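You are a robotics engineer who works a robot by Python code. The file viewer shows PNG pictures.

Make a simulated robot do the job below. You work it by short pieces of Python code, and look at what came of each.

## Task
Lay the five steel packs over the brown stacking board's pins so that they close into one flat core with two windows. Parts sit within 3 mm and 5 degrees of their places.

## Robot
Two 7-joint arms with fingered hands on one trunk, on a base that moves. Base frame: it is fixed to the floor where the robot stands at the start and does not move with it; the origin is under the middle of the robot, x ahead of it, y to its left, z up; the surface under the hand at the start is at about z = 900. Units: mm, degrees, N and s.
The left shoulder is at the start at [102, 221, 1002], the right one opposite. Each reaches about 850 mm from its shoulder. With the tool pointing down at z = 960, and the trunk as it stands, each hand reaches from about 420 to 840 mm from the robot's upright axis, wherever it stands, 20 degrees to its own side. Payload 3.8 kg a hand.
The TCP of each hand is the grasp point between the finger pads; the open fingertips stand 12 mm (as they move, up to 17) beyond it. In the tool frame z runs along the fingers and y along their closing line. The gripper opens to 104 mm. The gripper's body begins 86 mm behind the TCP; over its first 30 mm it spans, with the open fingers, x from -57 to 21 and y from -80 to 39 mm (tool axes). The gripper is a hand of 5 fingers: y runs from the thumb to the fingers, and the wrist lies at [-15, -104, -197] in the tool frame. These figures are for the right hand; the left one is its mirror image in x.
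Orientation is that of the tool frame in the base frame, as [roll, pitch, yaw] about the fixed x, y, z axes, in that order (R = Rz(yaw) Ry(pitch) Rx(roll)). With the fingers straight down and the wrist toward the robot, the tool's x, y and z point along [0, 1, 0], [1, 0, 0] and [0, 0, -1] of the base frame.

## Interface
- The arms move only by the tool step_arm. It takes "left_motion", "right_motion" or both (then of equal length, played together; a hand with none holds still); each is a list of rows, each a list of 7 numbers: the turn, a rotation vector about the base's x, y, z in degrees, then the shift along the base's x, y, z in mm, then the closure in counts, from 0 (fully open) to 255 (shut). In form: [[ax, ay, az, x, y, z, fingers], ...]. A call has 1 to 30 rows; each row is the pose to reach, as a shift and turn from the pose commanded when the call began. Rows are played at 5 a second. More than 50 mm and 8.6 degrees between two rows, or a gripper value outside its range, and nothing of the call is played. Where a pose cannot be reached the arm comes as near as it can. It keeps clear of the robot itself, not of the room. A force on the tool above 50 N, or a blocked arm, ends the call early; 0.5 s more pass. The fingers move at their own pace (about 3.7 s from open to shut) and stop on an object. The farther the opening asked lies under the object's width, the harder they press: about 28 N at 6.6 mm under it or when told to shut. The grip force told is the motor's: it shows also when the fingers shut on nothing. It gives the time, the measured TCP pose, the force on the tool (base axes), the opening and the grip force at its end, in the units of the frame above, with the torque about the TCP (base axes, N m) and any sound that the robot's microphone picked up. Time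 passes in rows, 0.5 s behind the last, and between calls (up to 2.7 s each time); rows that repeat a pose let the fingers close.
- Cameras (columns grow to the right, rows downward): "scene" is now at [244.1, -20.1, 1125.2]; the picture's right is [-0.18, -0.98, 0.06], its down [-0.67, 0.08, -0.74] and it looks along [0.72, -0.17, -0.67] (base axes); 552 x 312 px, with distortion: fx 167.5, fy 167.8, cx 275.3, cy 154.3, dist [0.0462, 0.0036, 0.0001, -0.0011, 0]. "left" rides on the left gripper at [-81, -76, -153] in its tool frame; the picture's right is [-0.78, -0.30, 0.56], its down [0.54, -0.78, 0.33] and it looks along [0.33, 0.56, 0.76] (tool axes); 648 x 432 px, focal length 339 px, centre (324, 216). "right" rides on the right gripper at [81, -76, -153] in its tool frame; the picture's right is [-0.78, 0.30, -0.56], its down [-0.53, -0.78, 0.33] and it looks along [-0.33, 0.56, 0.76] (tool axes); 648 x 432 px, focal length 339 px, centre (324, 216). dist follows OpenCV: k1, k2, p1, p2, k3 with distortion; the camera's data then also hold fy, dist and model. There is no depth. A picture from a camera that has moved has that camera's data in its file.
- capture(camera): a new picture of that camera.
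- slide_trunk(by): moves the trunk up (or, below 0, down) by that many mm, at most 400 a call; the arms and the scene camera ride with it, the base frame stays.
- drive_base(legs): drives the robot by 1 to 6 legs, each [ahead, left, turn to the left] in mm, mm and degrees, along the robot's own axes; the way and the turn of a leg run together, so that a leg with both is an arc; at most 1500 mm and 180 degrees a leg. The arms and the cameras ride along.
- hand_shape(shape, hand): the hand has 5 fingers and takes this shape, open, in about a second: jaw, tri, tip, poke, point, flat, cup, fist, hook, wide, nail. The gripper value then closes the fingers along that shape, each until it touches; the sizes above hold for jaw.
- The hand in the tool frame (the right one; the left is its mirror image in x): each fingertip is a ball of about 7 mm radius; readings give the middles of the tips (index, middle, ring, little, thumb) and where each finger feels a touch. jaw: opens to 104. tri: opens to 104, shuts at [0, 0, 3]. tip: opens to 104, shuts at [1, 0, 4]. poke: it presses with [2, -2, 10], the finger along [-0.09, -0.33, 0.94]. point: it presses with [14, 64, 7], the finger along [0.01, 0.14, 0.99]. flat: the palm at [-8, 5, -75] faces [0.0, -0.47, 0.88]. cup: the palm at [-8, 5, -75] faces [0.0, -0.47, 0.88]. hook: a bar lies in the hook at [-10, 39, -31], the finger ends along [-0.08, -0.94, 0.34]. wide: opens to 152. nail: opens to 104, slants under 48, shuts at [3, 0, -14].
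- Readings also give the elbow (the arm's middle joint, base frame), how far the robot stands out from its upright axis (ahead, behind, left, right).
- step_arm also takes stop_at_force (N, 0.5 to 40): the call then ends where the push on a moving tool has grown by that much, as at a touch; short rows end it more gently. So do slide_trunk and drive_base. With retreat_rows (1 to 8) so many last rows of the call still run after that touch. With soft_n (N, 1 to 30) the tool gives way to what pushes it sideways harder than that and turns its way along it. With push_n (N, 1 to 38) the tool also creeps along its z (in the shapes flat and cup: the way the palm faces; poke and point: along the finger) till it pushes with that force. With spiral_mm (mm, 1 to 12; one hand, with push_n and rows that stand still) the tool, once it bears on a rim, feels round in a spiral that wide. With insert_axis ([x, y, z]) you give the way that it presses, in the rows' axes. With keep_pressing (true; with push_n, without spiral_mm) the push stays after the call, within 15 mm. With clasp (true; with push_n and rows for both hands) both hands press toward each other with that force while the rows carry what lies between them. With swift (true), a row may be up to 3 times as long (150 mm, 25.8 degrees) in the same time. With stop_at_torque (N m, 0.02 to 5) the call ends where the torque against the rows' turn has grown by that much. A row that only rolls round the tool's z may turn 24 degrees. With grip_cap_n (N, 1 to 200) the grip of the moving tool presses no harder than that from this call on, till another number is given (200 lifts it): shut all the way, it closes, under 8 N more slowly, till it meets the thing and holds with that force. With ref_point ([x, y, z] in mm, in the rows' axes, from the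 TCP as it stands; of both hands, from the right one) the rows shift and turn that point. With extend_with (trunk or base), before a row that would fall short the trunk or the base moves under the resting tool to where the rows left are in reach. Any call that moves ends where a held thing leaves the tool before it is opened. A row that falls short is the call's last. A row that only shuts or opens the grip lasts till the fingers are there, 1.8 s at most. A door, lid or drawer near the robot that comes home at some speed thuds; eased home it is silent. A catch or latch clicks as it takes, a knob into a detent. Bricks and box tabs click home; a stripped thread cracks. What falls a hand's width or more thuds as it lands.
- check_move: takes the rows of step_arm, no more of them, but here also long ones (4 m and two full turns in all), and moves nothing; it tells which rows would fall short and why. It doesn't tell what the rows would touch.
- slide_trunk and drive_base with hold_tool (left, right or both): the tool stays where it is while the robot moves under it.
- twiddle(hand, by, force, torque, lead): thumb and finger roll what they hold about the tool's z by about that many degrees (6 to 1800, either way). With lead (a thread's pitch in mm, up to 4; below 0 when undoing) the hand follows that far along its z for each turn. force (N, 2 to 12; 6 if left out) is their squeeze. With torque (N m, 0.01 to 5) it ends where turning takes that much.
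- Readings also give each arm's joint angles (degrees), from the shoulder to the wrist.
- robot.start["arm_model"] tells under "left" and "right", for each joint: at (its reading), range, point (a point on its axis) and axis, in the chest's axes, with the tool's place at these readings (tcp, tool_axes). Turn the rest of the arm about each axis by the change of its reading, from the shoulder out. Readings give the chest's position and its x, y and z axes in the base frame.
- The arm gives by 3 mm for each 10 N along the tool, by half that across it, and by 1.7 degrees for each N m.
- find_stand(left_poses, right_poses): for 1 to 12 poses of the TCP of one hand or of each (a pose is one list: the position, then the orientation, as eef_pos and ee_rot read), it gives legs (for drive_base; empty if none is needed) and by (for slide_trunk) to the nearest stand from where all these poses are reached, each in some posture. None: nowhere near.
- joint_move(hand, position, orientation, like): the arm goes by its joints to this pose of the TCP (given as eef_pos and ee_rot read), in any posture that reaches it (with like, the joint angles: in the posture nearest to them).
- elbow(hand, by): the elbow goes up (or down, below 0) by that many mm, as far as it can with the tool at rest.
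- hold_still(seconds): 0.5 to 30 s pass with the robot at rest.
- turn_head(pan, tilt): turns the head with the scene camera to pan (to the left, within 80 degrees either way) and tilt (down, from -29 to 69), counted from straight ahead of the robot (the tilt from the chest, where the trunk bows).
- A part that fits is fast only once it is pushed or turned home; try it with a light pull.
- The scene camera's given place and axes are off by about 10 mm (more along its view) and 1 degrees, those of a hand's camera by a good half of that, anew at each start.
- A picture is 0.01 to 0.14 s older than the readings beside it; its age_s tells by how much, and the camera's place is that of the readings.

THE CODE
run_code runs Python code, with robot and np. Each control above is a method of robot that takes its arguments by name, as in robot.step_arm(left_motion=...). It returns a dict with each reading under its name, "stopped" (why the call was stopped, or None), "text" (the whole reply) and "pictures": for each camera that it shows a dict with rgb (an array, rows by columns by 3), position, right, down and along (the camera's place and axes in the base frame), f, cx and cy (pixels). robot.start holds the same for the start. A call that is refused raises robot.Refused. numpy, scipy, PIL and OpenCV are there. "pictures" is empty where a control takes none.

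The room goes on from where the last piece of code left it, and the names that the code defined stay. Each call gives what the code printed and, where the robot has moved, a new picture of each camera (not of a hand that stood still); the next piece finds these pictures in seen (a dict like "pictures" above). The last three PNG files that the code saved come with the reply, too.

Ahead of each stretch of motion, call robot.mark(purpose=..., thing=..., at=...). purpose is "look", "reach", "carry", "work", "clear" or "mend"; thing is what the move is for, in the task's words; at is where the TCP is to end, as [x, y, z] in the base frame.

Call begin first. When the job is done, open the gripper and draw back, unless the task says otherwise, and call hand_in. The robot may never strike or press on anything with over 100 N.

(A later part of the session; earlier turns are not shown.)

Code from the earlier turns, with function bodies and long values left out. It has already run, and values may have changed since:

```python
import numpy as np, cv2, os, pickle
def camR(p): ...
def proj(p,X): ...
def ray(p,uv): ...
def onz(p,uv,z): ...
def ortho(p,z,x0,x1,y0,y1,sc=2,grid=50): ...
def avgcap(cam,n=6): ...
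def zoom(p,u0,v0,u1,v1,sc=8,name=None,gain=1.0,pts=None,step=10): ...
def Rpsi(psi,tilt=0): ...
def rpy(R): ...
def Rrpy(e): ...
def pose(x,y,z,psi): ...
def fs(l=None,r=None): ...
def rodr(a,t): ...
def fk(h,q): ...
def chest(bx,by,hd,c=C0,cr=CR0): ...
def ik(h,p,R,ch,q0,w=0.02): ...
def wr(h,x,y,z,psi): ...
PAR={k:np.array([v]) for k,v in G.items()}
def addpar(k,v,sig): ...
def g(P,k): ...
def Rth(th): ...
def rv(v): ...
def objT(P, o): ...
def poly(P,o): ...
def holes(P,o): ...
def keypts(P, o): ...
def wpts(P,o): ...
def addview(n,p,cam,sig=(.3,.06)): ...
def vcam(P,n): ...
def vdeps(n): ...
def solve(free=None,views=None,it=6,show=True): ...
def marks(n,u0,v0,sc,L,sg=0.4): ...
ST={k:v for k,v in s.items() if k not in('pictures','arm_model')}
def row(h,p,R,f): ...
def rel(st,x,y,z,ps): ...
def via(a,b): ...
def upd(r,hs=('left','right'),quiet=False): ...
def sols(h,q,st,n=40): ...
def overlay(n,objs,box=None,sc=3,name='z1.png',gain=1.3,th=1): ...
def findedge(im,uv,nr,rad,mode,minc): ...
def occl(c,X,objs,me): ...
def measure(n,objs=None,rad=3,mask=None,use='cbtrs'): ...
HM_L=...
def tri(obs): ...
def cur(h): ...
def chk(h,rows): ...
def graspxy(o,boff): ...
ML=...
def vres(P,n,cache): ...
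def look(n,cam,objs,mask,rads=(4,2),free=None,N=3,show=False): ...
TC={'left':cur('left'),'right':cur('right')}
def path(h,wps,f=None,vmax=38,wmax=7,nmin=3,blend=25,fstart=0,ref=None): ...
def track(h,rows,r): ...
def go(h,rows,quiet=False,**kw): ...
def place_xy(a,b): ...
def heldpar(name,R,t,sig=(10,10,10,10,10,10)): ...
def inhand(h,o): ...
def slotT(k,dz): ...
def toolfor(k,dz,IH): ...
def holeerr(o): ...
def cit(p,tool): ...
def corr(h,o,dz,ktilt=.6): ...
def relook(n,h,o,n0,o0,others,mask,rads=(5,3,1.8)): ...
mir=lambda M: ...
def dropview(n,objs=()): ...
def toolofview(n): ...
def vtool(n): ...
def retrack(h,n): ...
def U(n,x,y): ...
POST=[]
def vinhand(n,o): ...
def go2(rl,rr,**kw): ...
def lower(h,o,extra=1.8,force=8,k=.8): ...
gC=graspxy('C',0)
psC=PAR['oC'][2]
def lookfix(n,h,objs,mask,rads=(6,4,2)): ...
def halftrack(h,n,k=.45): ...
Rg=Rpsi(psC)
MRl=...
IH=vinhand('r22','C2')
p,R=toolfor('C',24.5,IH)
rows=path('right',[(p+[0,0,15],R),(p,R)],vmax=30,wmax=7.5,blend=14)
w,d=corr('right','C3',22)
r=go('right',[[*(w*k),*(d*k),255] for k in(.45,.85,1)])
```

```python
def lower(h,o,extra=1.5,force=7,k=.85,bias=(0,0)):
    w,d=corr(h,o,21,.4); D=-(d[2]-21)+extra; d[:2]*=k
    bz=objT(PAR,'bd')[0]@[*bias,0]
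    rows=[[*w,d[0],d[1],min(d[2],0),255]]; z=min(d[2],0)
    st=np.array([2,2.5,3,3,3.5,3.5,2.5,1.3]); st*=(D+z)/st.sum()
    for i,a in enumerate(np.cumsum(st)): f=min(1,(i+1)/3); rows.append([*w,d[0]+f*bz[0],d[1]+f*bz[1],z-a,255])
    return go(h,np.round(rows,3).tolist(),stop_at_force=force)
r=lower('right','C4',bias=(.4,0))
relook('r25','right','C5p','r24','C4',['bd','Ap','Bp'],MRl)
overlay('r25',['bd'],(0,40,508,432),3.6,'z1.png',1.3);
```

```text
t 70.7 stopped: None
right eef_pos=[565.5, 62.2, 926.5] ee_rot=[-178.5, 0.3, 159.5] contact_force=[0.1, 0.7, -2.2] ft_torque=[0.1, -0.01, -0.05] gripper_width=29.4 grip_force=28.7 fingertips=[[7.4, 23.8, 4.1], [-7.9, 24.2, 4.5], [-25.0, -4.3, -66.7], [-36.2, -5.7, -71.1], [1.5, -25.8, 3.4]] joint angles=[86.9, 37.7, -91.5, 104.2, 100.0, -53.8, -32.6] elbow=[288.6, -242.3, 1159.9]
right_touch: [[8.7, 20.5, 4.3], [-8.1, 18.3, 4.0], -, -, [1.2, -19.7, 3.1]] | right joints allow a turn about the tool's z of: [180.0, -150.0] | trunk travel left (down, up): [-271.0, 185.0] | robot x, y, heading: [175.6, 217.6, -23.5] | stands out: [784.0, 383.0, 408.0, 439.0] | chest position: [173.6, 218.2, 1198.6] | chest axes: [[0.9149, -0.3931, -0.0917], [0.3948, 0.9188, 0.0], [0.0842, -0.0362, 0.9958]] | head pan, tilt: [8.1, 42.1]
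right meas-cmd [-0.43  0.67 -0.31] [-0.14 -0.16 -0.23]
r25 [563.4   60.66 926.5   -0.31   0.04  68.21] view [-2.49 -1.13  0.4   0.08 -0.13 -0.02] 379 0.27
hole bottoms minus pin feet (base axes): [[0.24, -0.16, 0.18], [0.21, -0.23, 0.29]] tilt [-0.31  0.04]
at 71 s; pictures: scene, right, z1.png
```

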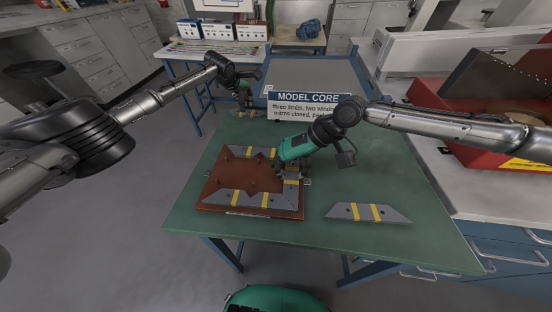

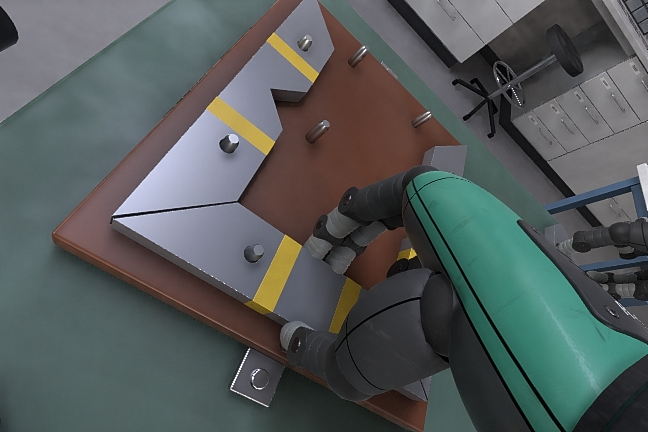

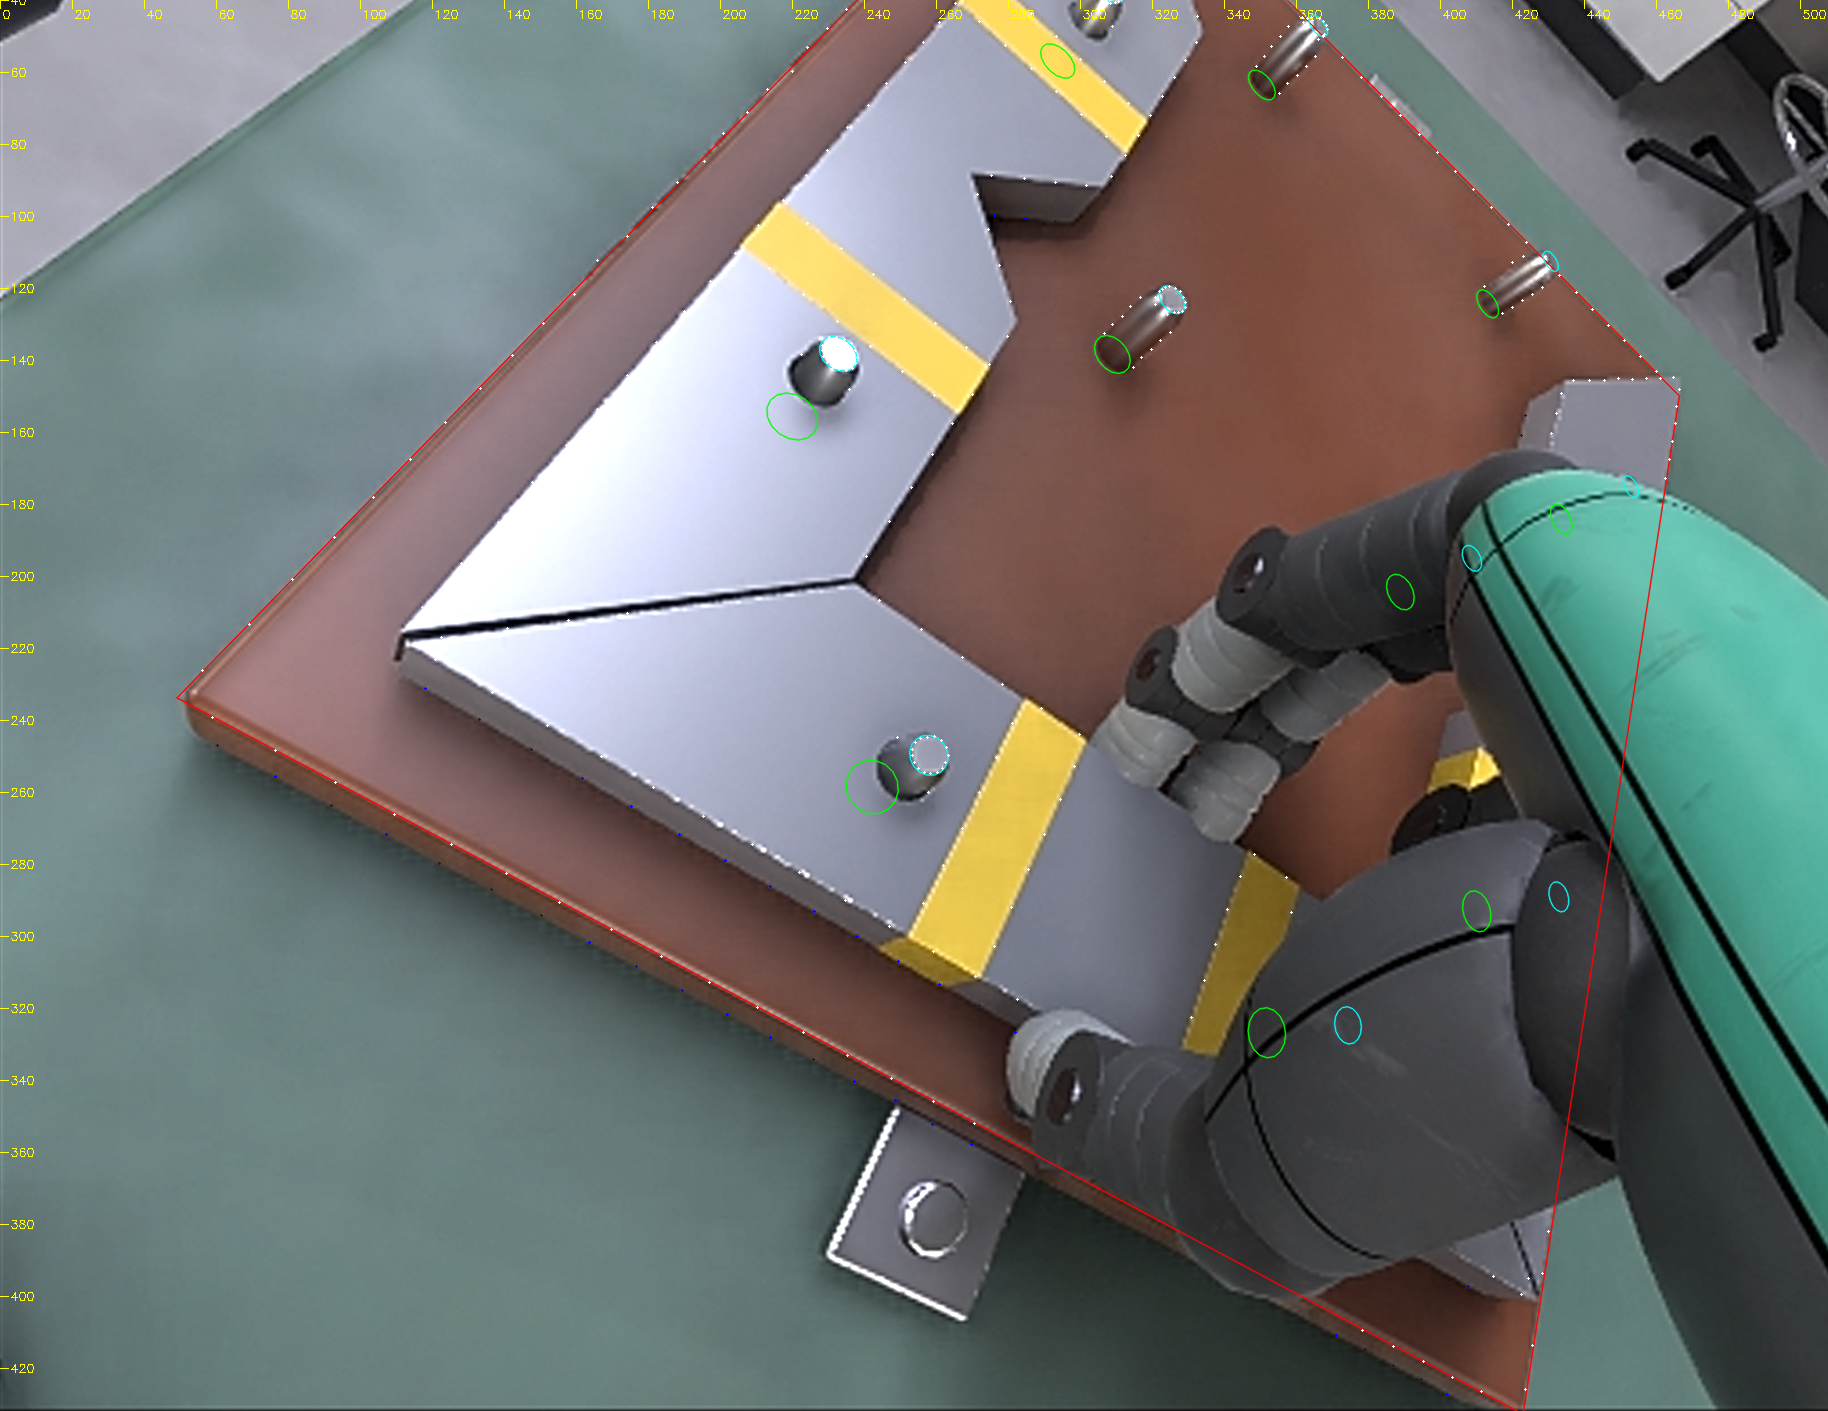

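```python
robot.mark(purpose='clear',thing='right outer limb pack',at=[585,-200,1070])
p,R=TC['right']
rows=path('right',[(p+[0,0,55],R),([585,-200,1070],Rpsi(60))],f=0,blend=28,fstart=.3)
assert chk('right',rows)
r=go('right',[[0,0,0,0,0,0,125]])
rows=path('right',[(p+[0,0,55],R),([585,-200,1070],Rpsi(60))],f=0,blend=28,fstart=.3)
r=go('right',rows)
addpar('oCp',[*slotT('C',0)[1][:2],PAR['obd'][2]+90],[.5,.5,.4])
MLo=ML+HM_L+[[(377,335),(317,335),(277,420),(357,400),(377,380)]]
lookfix('l26','left',['E'],MLo)
p,R=vtool('l26'); print('post in tool',[((X-p)@R).round(1) for X in POST],'E in tool',vinhand('l26','E')[1],rpy(R))
overlay('l26',['E'],(150,100,500,420),4.5,'z1.png',1.8);
```

```text
13 rows: every row is in reach
t 72.2 stopped: None
right eef_pos=[565.8, 61.1, 926.8] ee_rot=[-178.5, 0.4, 159.8] contact_force=[-0.5, -0.7, 3.0] ft_torque=[0.12, -0.03, 0.0] gripper_width=59.8 grip_force=0.1 fingertips=[[8.2, 40.5, 3.3], [-7.1, 40.5, 3.0], [-25.6, -6.4, -57.5], [-37.2, -7.4, -63.1], [0.1, -35.9, 3.7]] joint angles=[86.8, 37.7, -91.5, 104.2, 99.9, -53.8, -32.8] elbow=[286.9, -242.8, 1158.7]
left_mean force: [0.16, 0.28, -0.15] | right_mean force: [0.5, 0.26, 1.58] | right_touch: [[13.0, 42.3, 11.4], [-11.1, 39.3, 11.0], -, -, -] | right joints allow a turn about the tool's z of: [180.0, -150.0] | trunk travel left (down, up): [-271.0, 185.0] | robot x, y, heading: [175.6, 217.6, -23.4] | stands out: [784.0, 383.0, 408.0, 440.0] | chest position: [173.1, 218.3, 1198.6] | chest axes: [[0.915, -0.3931, -0.0912], [0.3947, 0.9188, 0.0001], [0.0838, -0.0361, 0.9958]] | head pan, tilt: [8.1, 42.1]
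right meas-cmd [-0.13 -0.43 -0.01] [-0.17 -0.26  0.07]
t 75.4 stopped: None
right eef_pos=[585.6, -199.5, 1071.0] ee_rot=[179.9, 0.0, 150.0] contact_force=[0.0, -0.2, 0.2] ft_torque=[0.03, 0.04, -0.02] gripper_width=96.6 grip_force=0.2 fingertips=[[7.8, 53.6, 3.4], [-8.9, 58.8, 4.0], [-24.4, -7.5, -54.5], [-36.5, -7.7, -62.2], [1.0, -59.3, 1.4]] joint angles=[96.1, 52.3, -79.4, 77.4, 119.4, -80.9, -57.8] elbow=[223.7, -276.1, 1205.6]
right joints allow a turn about the tool's z of: [230.0, -60.0] | trunk travel left (down, up): [-271.0, 185.0] | robot x, y, heading: [175.6, 217.6, -23.5] | stands out: [784.0, 383.0, 408.0, 502.0] | chest position: [173.1, 218.5, 1199.1] | chest axes: [[0.915, -0.3931, -0.091], [0.3947, 0.9188, 0.0], [0.0836, -0.0359, 0.9959]] | head pan, tilt: [8.1, 42.1]
right meas-cmd [0.6 0.5 1. ] [ 0.09 -0.05  0.  ]
l26 view [-0.05 -0.43 -0.41  0.02  0.02 -0.05] 82 0.19 tool [920.42 134.53 934.21] cmd [920.19 135.12 935.  ]
post in tool [array([  4.3,  71.4, -24.2]), array([ 32.1,  68.5, -25.2]), array([  5. ,  98.3, -25.4])] E in tool [-0.15526287  6.877356   22.20722471] [-179.74447687   -0.16410883   65.39199046]
at 76 s; pictures: scene, right, z1.png
```

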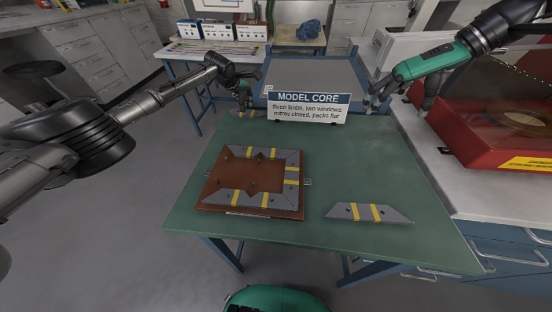

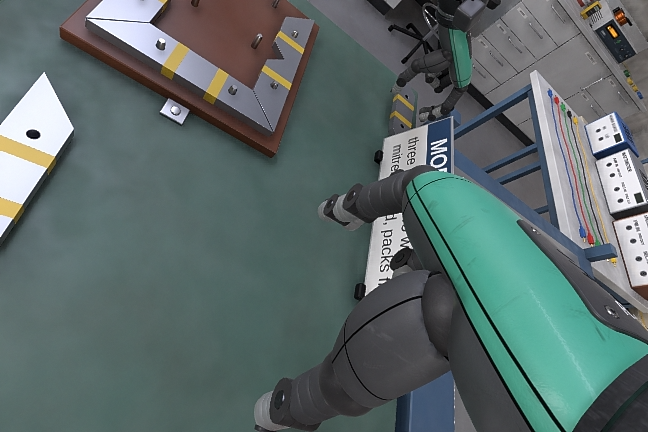

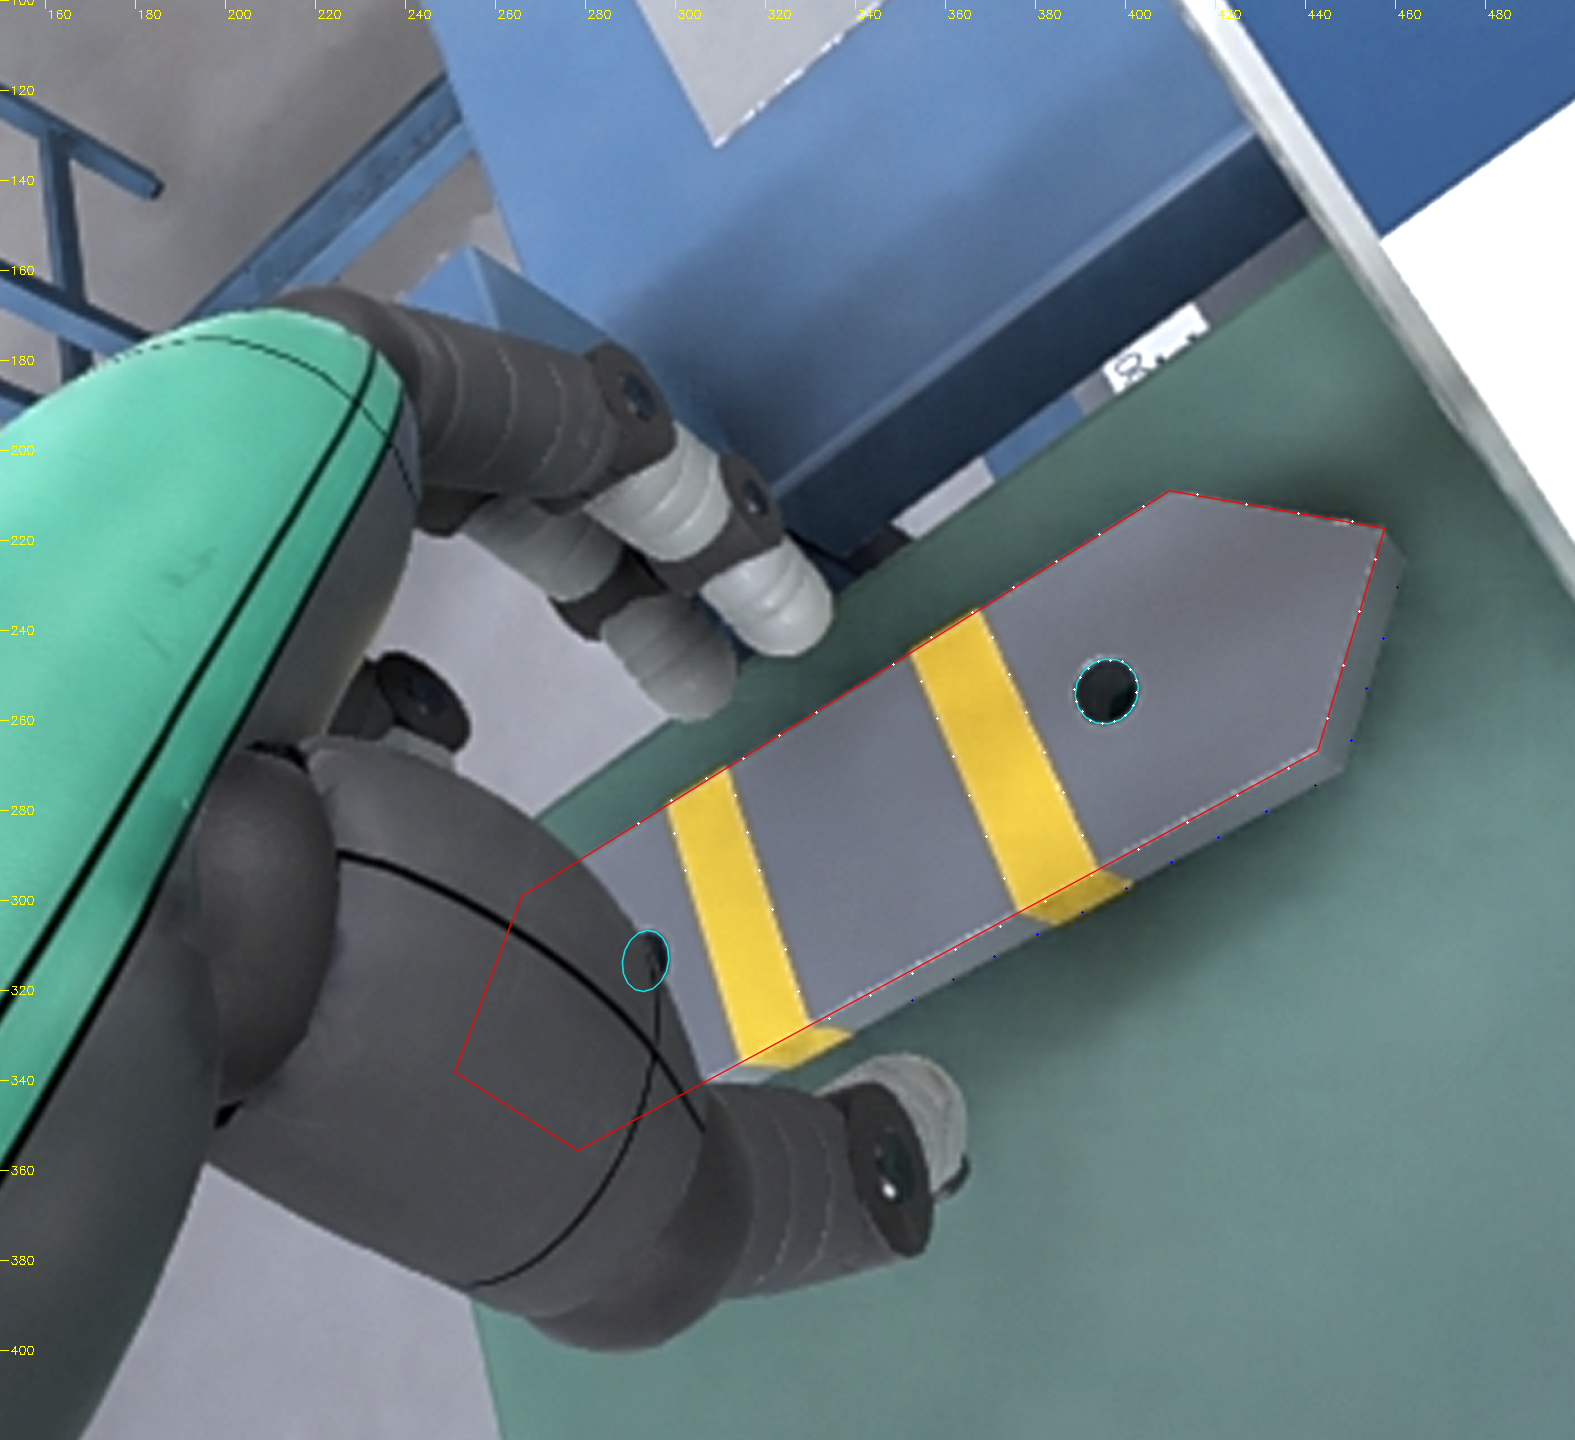

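```python
gE=graspxy('E',-2.6); psE=PAR['oE'][2]; halftrack('left','l26',.6); Rg=Rpsi(psE)
robot.mark(purpose='reach',thing='centre limb pack',at=[*gE,913])
rows=path('left',[([*gE,927],Rg),([*gE,913.1],Rg)],vmax=6.5,nmin=5,blend=3)
assert chk('left',rows)
r=go('left',rows,stop_at_force=4)
assert not r['stopped']
r=go('left',[[0,0,0,0,0,0,255]])
MLl=[[(u-3,v) for u,v in mir(MRl)[0]]]
addpar('oE1',PAR['oE'],[10]*3); look('l27','left',['E1'],MLl,(7,5,3,2),['oE1','vl27']); print(PAR['oE1'],PAR['oE'],vinhand('l27','E1')[1])
overlay('l27',['E1'],(150,100,500,420),4.5,'z1.png',1.8);
```

```text
8 rows: every row is in reach
t 78.4 stopped: None
left eef_pos=[923.3, 133.0, 912.3] ee_rot=[-179.7, -0.1, 65.2] contact_force=[0.9, -0.8, -1.2] ft_torque=[0.02, 0.03, 0.03] gripper_width=51.8 grip_force=0.1 fingertips=[[-8.0, 33.7, 4.7], [8.9, 34.0, 4.2], [25.2, -7.7, -54.9], [35.7, -7.7, -61.7], [-0.4, -33.5, 2.9]] joint angles=[78.0, 26.6, -70.0, 50.3, 56.2, -54.9, 24.3] elbow=[582.5, 398.5, 1124.1]
left joints allow a turn about the tool's z of: [30.0, -50.0] | trunk travel left (down, up): [-271.0, 185.0] | robot x, y, heading: [175.6, 217.6, -23.4] | stands out: [787.0, 383.0, 399.0, 502.0] | chest position: [173.2, 218.5, 1199.1] | chest axes: [[0.915, -0.3931, -0.091], [0.3947, 0.9188, 0.0], [0.0836, -0.036, 0.9958]] | head pan, tilt: [8.1, 42.1]
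left meas-cmd [-0.89  0.28 -0.8 ] [0.22 0.23 0.06]
t 80.4 stopped: None
left eef_pos=[923.1, 133.0, 911.8] ee_rot=[-179.7, -0.1, 65.2] contact_force=[-1.4, -0.8, -0.2] ft_torque=[-0.03, -0.04, -0.04] gripper_width=34.7 grip_force=27.5 fingertips=[[-7.7, 28.2, 3.7], [9.3, 28.0, 3.6], [24.4, -7.1, -61.2], [36.7, -8.4, -67.3], [-0.1, -21.1, 2.4]] joint angles=[77.9, 26.7, -70.0, 50.3, 56.3, -54.9, 24.2] elbow=[583.3, 400.9, 1124.8]
left_mean force: [0.02, 0.02, -0.06] | left_touch: [[-7.6, 24.3, 2.6], [9.0, 23.8, 4.6], -, -, [0.1, -15.4, 1.9]] | right_mean force: [0.02, -0.21, -0.09] | left joints allow a turn about the tool's z of: [30.0, -50.0] | trunk travel left (down, up): [-271.0, 185.0] | robot x, y, heading: [175.6, 217.6, -23.5] | stands out: [784.0, 383.0, 399.0, 502.0] | chest position: [173.3, 218.4, 1199.1] | chest axes: [[0.915, -0.3931, -0.0911], [0.3947, 0.9188, 0.0001], [0.0837, -0.036, 0.9958]] | head pan, tilt: [8.1, 42.1]
left meas-cmd [-1.09  0.28 -1.3 ] [0.22 0.23 0.06]
[926.49391859 132.79056065 -24.56289433] [926.54440935 131.62344609 -24.85987086] [0.03697251 3.51455819 0.06493517]
at 81 s; pictures: scene, left, z1.png
```

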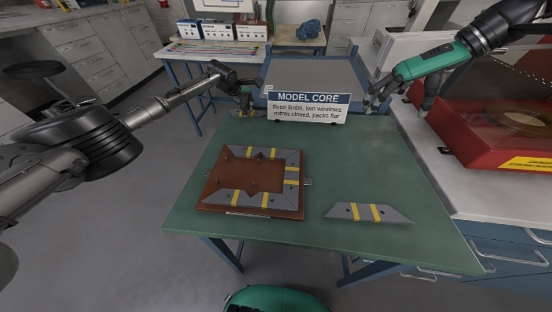

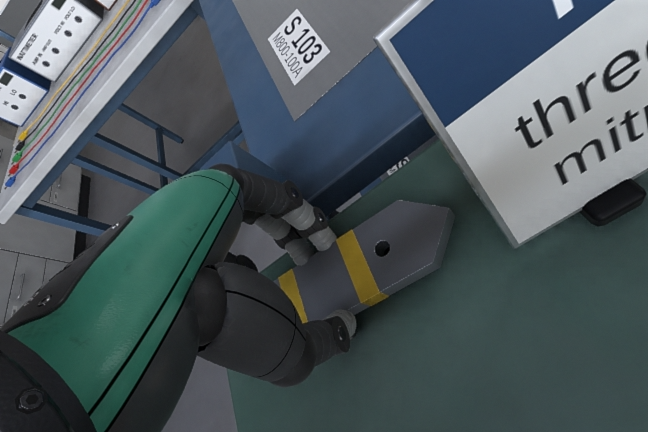

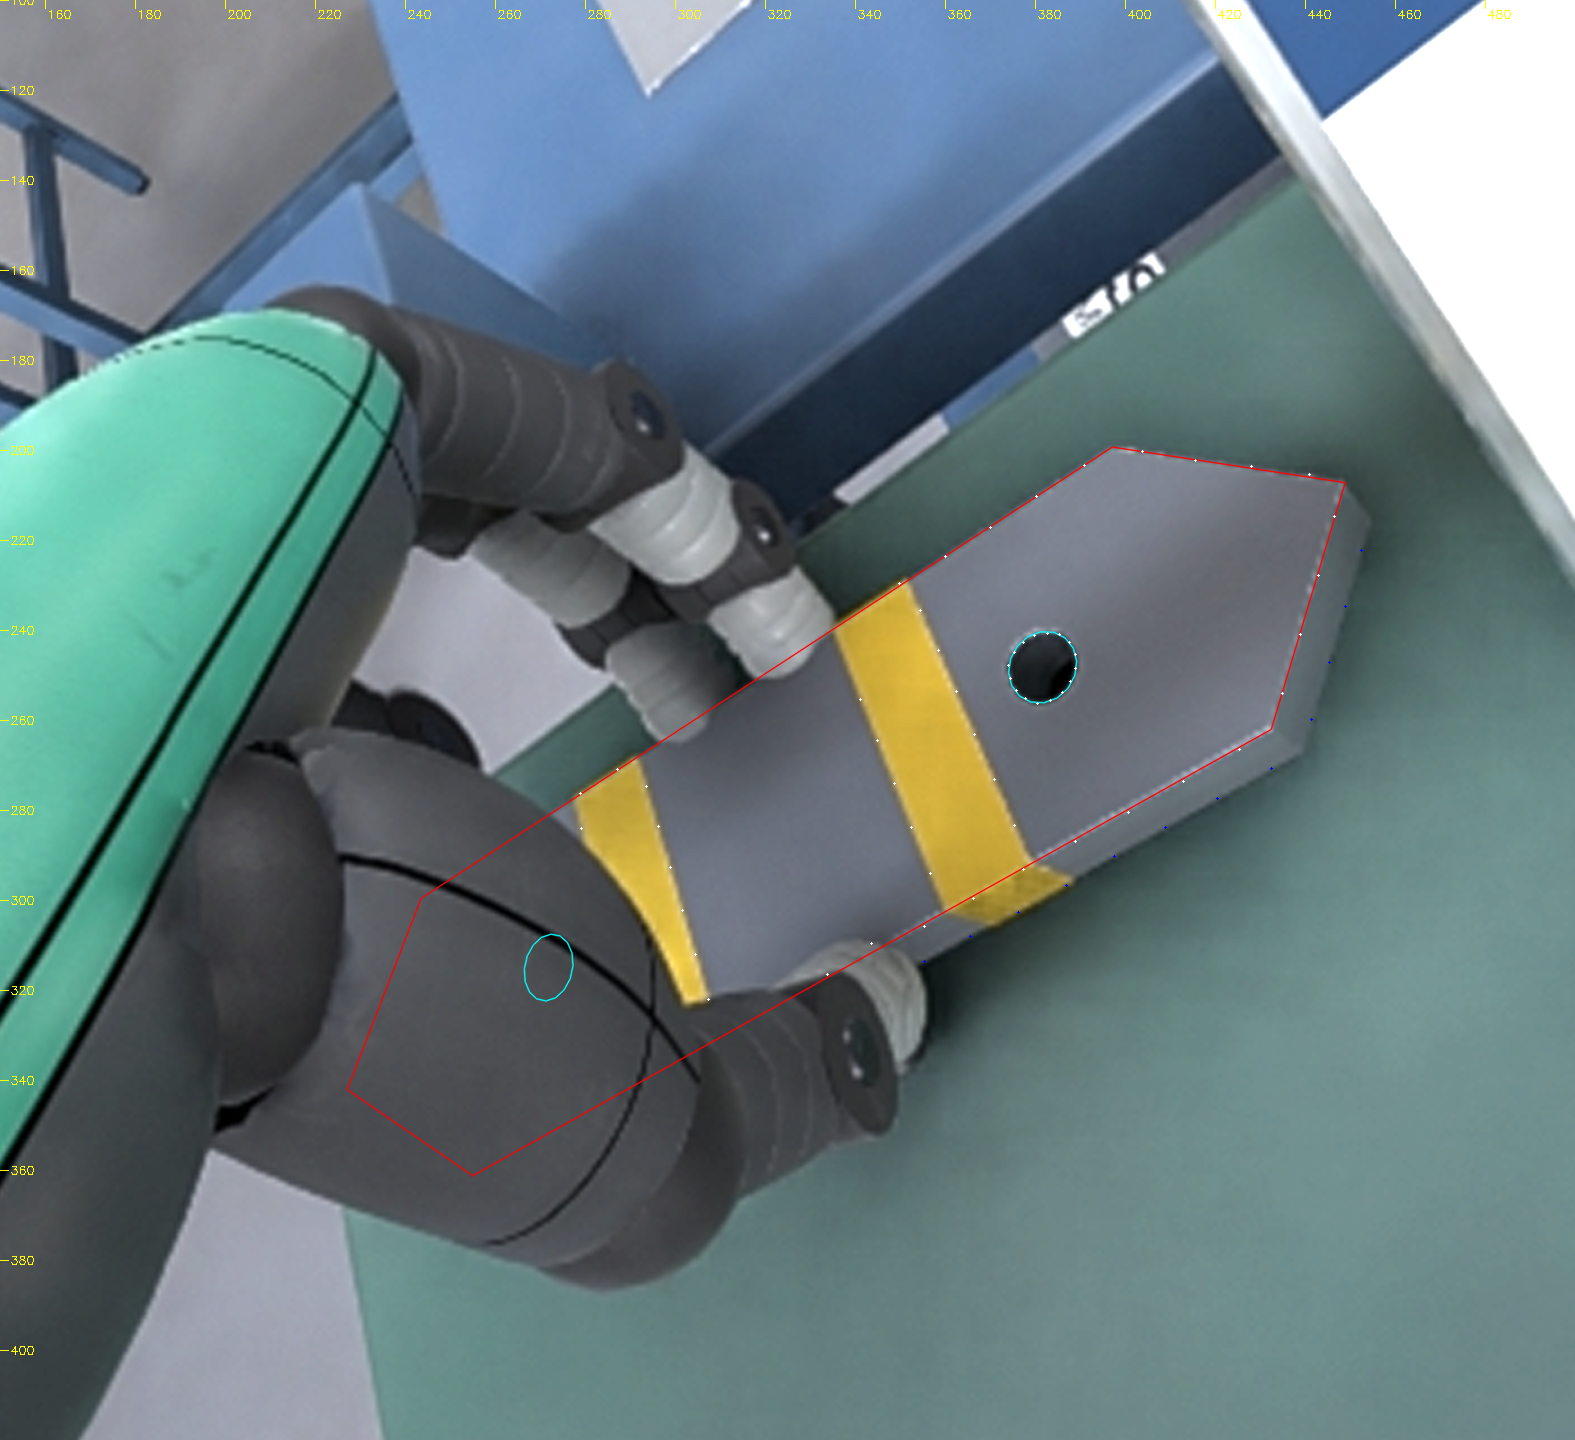

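```python
robot.mark(purpose='carry',thing='centre limb pack',at=[*place_xy(0,0),927])
Rb=objT(PAR,'bd')[0]; p,R=TC['left']
rows=path('left',[(p+[0,0,14],R),(p+Rb@[-12,-30,58],R)],vmax=15,blend=8)
assert chk('left',rows); r=go('left',rows)
MLl=[[(0,320),(120,210),(205,158),(245,160),(300,177),(328,208),(340,238),(328,255),(303,269),(285,262),(262,250),(262,266),(285,285),(304,318),(325,313),(342,304),(360,318),(359,338),(348,357),(315,372),(290,392),(260,386),(198,362),(170,432),(0,432)]]
relook('l28','left','E2','l27','E1',[],MLl,(8,6,4,2))
overlay('l28',['E2'],(150,100,500,420),4.5,'z1.png',1.8);
```

```text
9 rows: every row is in reach
t 84.1 stopped: None
left eef_pos=[901.7, 154.8, 970.9] ee_rot=[-179.6, -0.1, 65.2] contact_force=[0.0, -0.1, -5.4] ft_torque=[-0.03, 0.03, -0.01] gripper_width=32.6 grip_force=28.0 fingertips=[[-8.7, 28.4, 4.8], [8.1, 28.4, 4.1], [24.9, -4.1, -66.3], [36.9, -6.1, -71.2], [0.3, -20.9, 3.1]] joint angles=[79.6, 36.0, -67.7, 66.6, 56.2, -63.8, 28.8] elbow=[583.2, 447.2, 1142.4]
left_touch: [[-9.0, 23.9, 3.6], [7.6, 24.0, 4.2], -, -, [0.7, -15.7, 3.3]] | left joints allow a turn about the tool's z of: [50.0, -70.0] | trunk travel left (down, up): [-271.0, 185.0] | robot x, y, heading: [175.6, 217.6, -23.4] | stands out: [754.0, 383.0, 446.0, 501.0] | chest position: [173.5, 218.4, 1200.2] | chest axes: [[0.9149, -0.3931, -0.0917], [0.3947, 0.9188, -0.0002], [0.0843, -0.036, 0.9958]] | head pan, tilt: [8.1, 42.1]
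left meas-cmd [ 0.94 -0.17 -0.2 ] [0.26 0.32 0.06]
l28 [902.82 154.88 969.83  -0.18   0.53 -25.3 ] view [ 0.    0.    0.01  0.   -0.    0.  ] 62 0.26
hole bottoms minus pin feet (base axes): [[282.47, 52.13, 43.3], [322.59, -49.83, 43.85]] tilt [-0.18  0.53]
at 85 s; pictures: scene, left, z1.png
```

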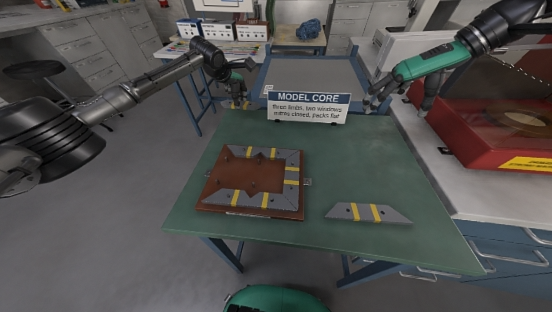

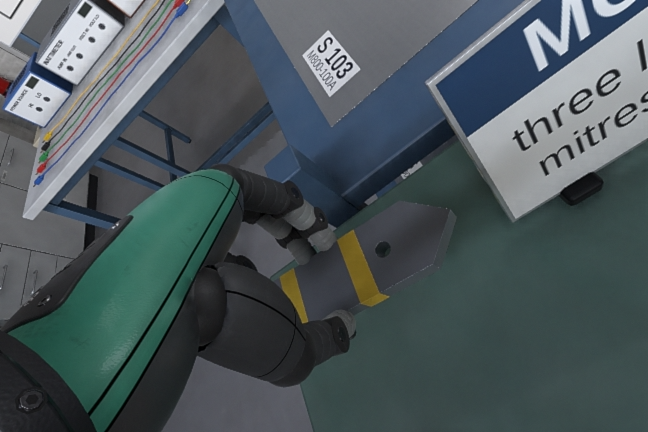

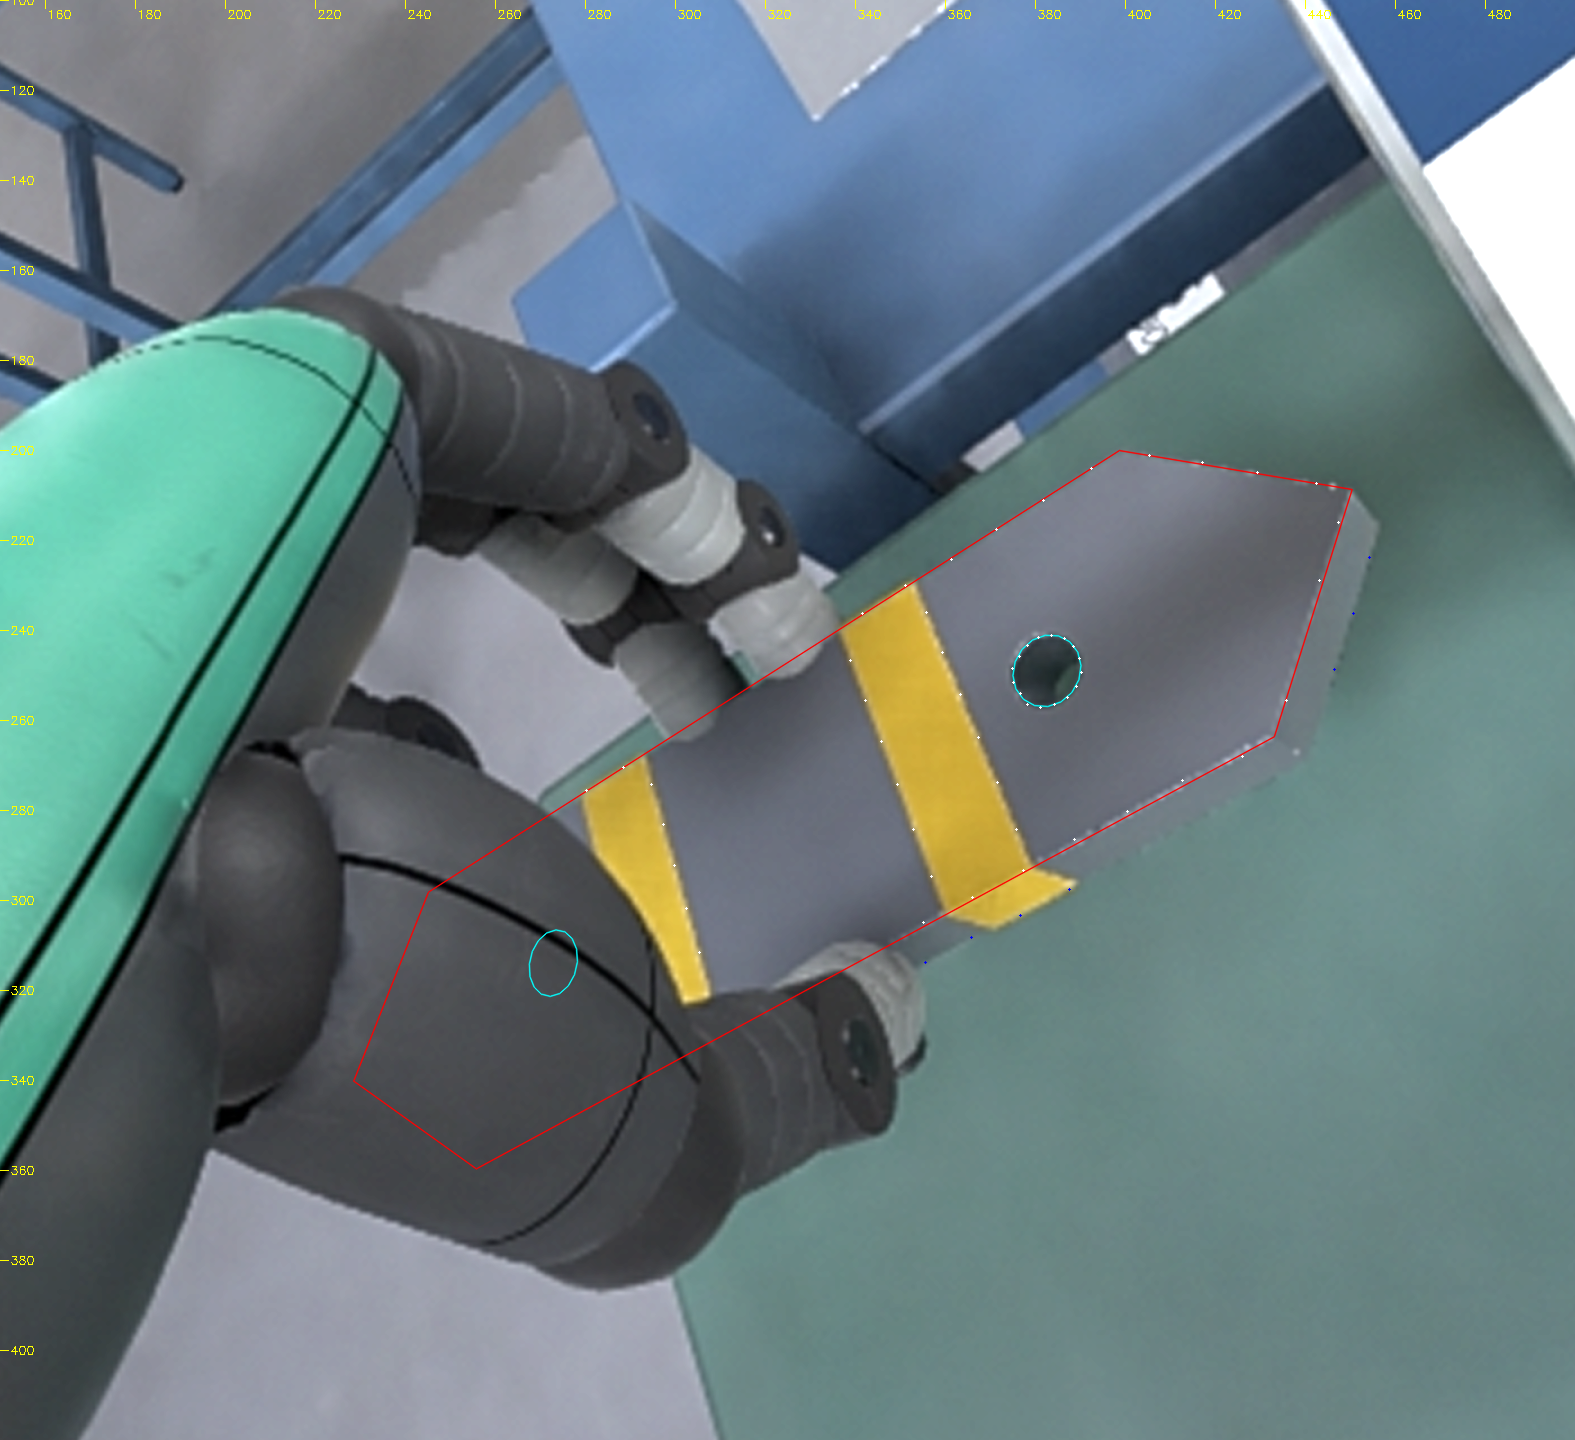

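```python
IH=vinhand('l28','E2'); p,R=toolfor('E',25,IH); print(p,rpy(R))
p0,R0=TC['left']
rows=path('left',[(p0+Rb@[0,-70,0],rv([0,0,-17])@R0),(p+[0,0,15],R),(p,R)],vmax=30,wmax=7.5,blend=14)
assert chk('left',rows)
r=go('left',rows)
relook('l29','left','E3','l28','E2',['bd','Ap','Bp','Cp'],MLl,(7,5,3,2))
overlay('l29',['E3','bd','Ap','Bp','Cp'],(140,20,648,432),3.4,'z1.png',1.7);
```

```text
[601.60121269 156.96201929 951.89003072] [179.88068917  -0.57513881 -20.9743394 ]
16 rows: every row is in reach
t 90.3 stopped: None
left eef_pos=[599.0, 155.7, 953.5] ee_rot=[-179.7, -0.8, -20.9] contact_force=[-1.1, -0.7, -4.8] ft_torque=[0.0, 0.0, -0.02] gripper_width=32.8 grip_force=28.5 fingertips=[[-8.7, 28.4, 4.8], [8.4, 28.5, 3.4], [24.9, -4.1, -66.3], [36.9, -6.1, -71.2], [-1.1, -21.0, 2.8]] joint angles=[66.5, 58.3, -64.7, 114.5, 98.4, -66.2, -39.3] elbow=[535.6, 557.1, 1124.3]
left_touch: [[-9.6, 23.8, 4.3], [9.7, 23.6, 4.1], -, -, [-1.1, -15.7, 3.1]] | left joints allow a turn about the tool's z of: [150.0, -180.0] | trunk travel left (down, up): [-271.0, 185.0] | robot x, y, heading: [175.6, 217.6, -23.4] | stands out: [605.0, 383.0, 530.0, 501.0] | chest position: [173.3, 218.4, 1199.7] | chest axes: [[0.9149, -0.393, -0.0919], [0.3947, 0.9188, -0.0001], [0.0845, -0.0362, 0.9958]] | head pan, tilt: [8.1, 42.1]
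left meas-cmd [-2.6  -1.26  1.61] [ 0.31 -0.36  0.08]
l29 [ 597.65  151.88  951.66   -0.59   -1.24 -110.43] view [ 0.22 -1.67 -1.03  0.17 -0.17 -0.06] 272 0.44
hole bottoms minus pin feet (base axes): [[-1.96, -1.07, 26.36], [-2.59, -2.78, 24.45]] tilt [-0.59 -1.24]
at 91 s; pictures: scene, left, z1.png
```

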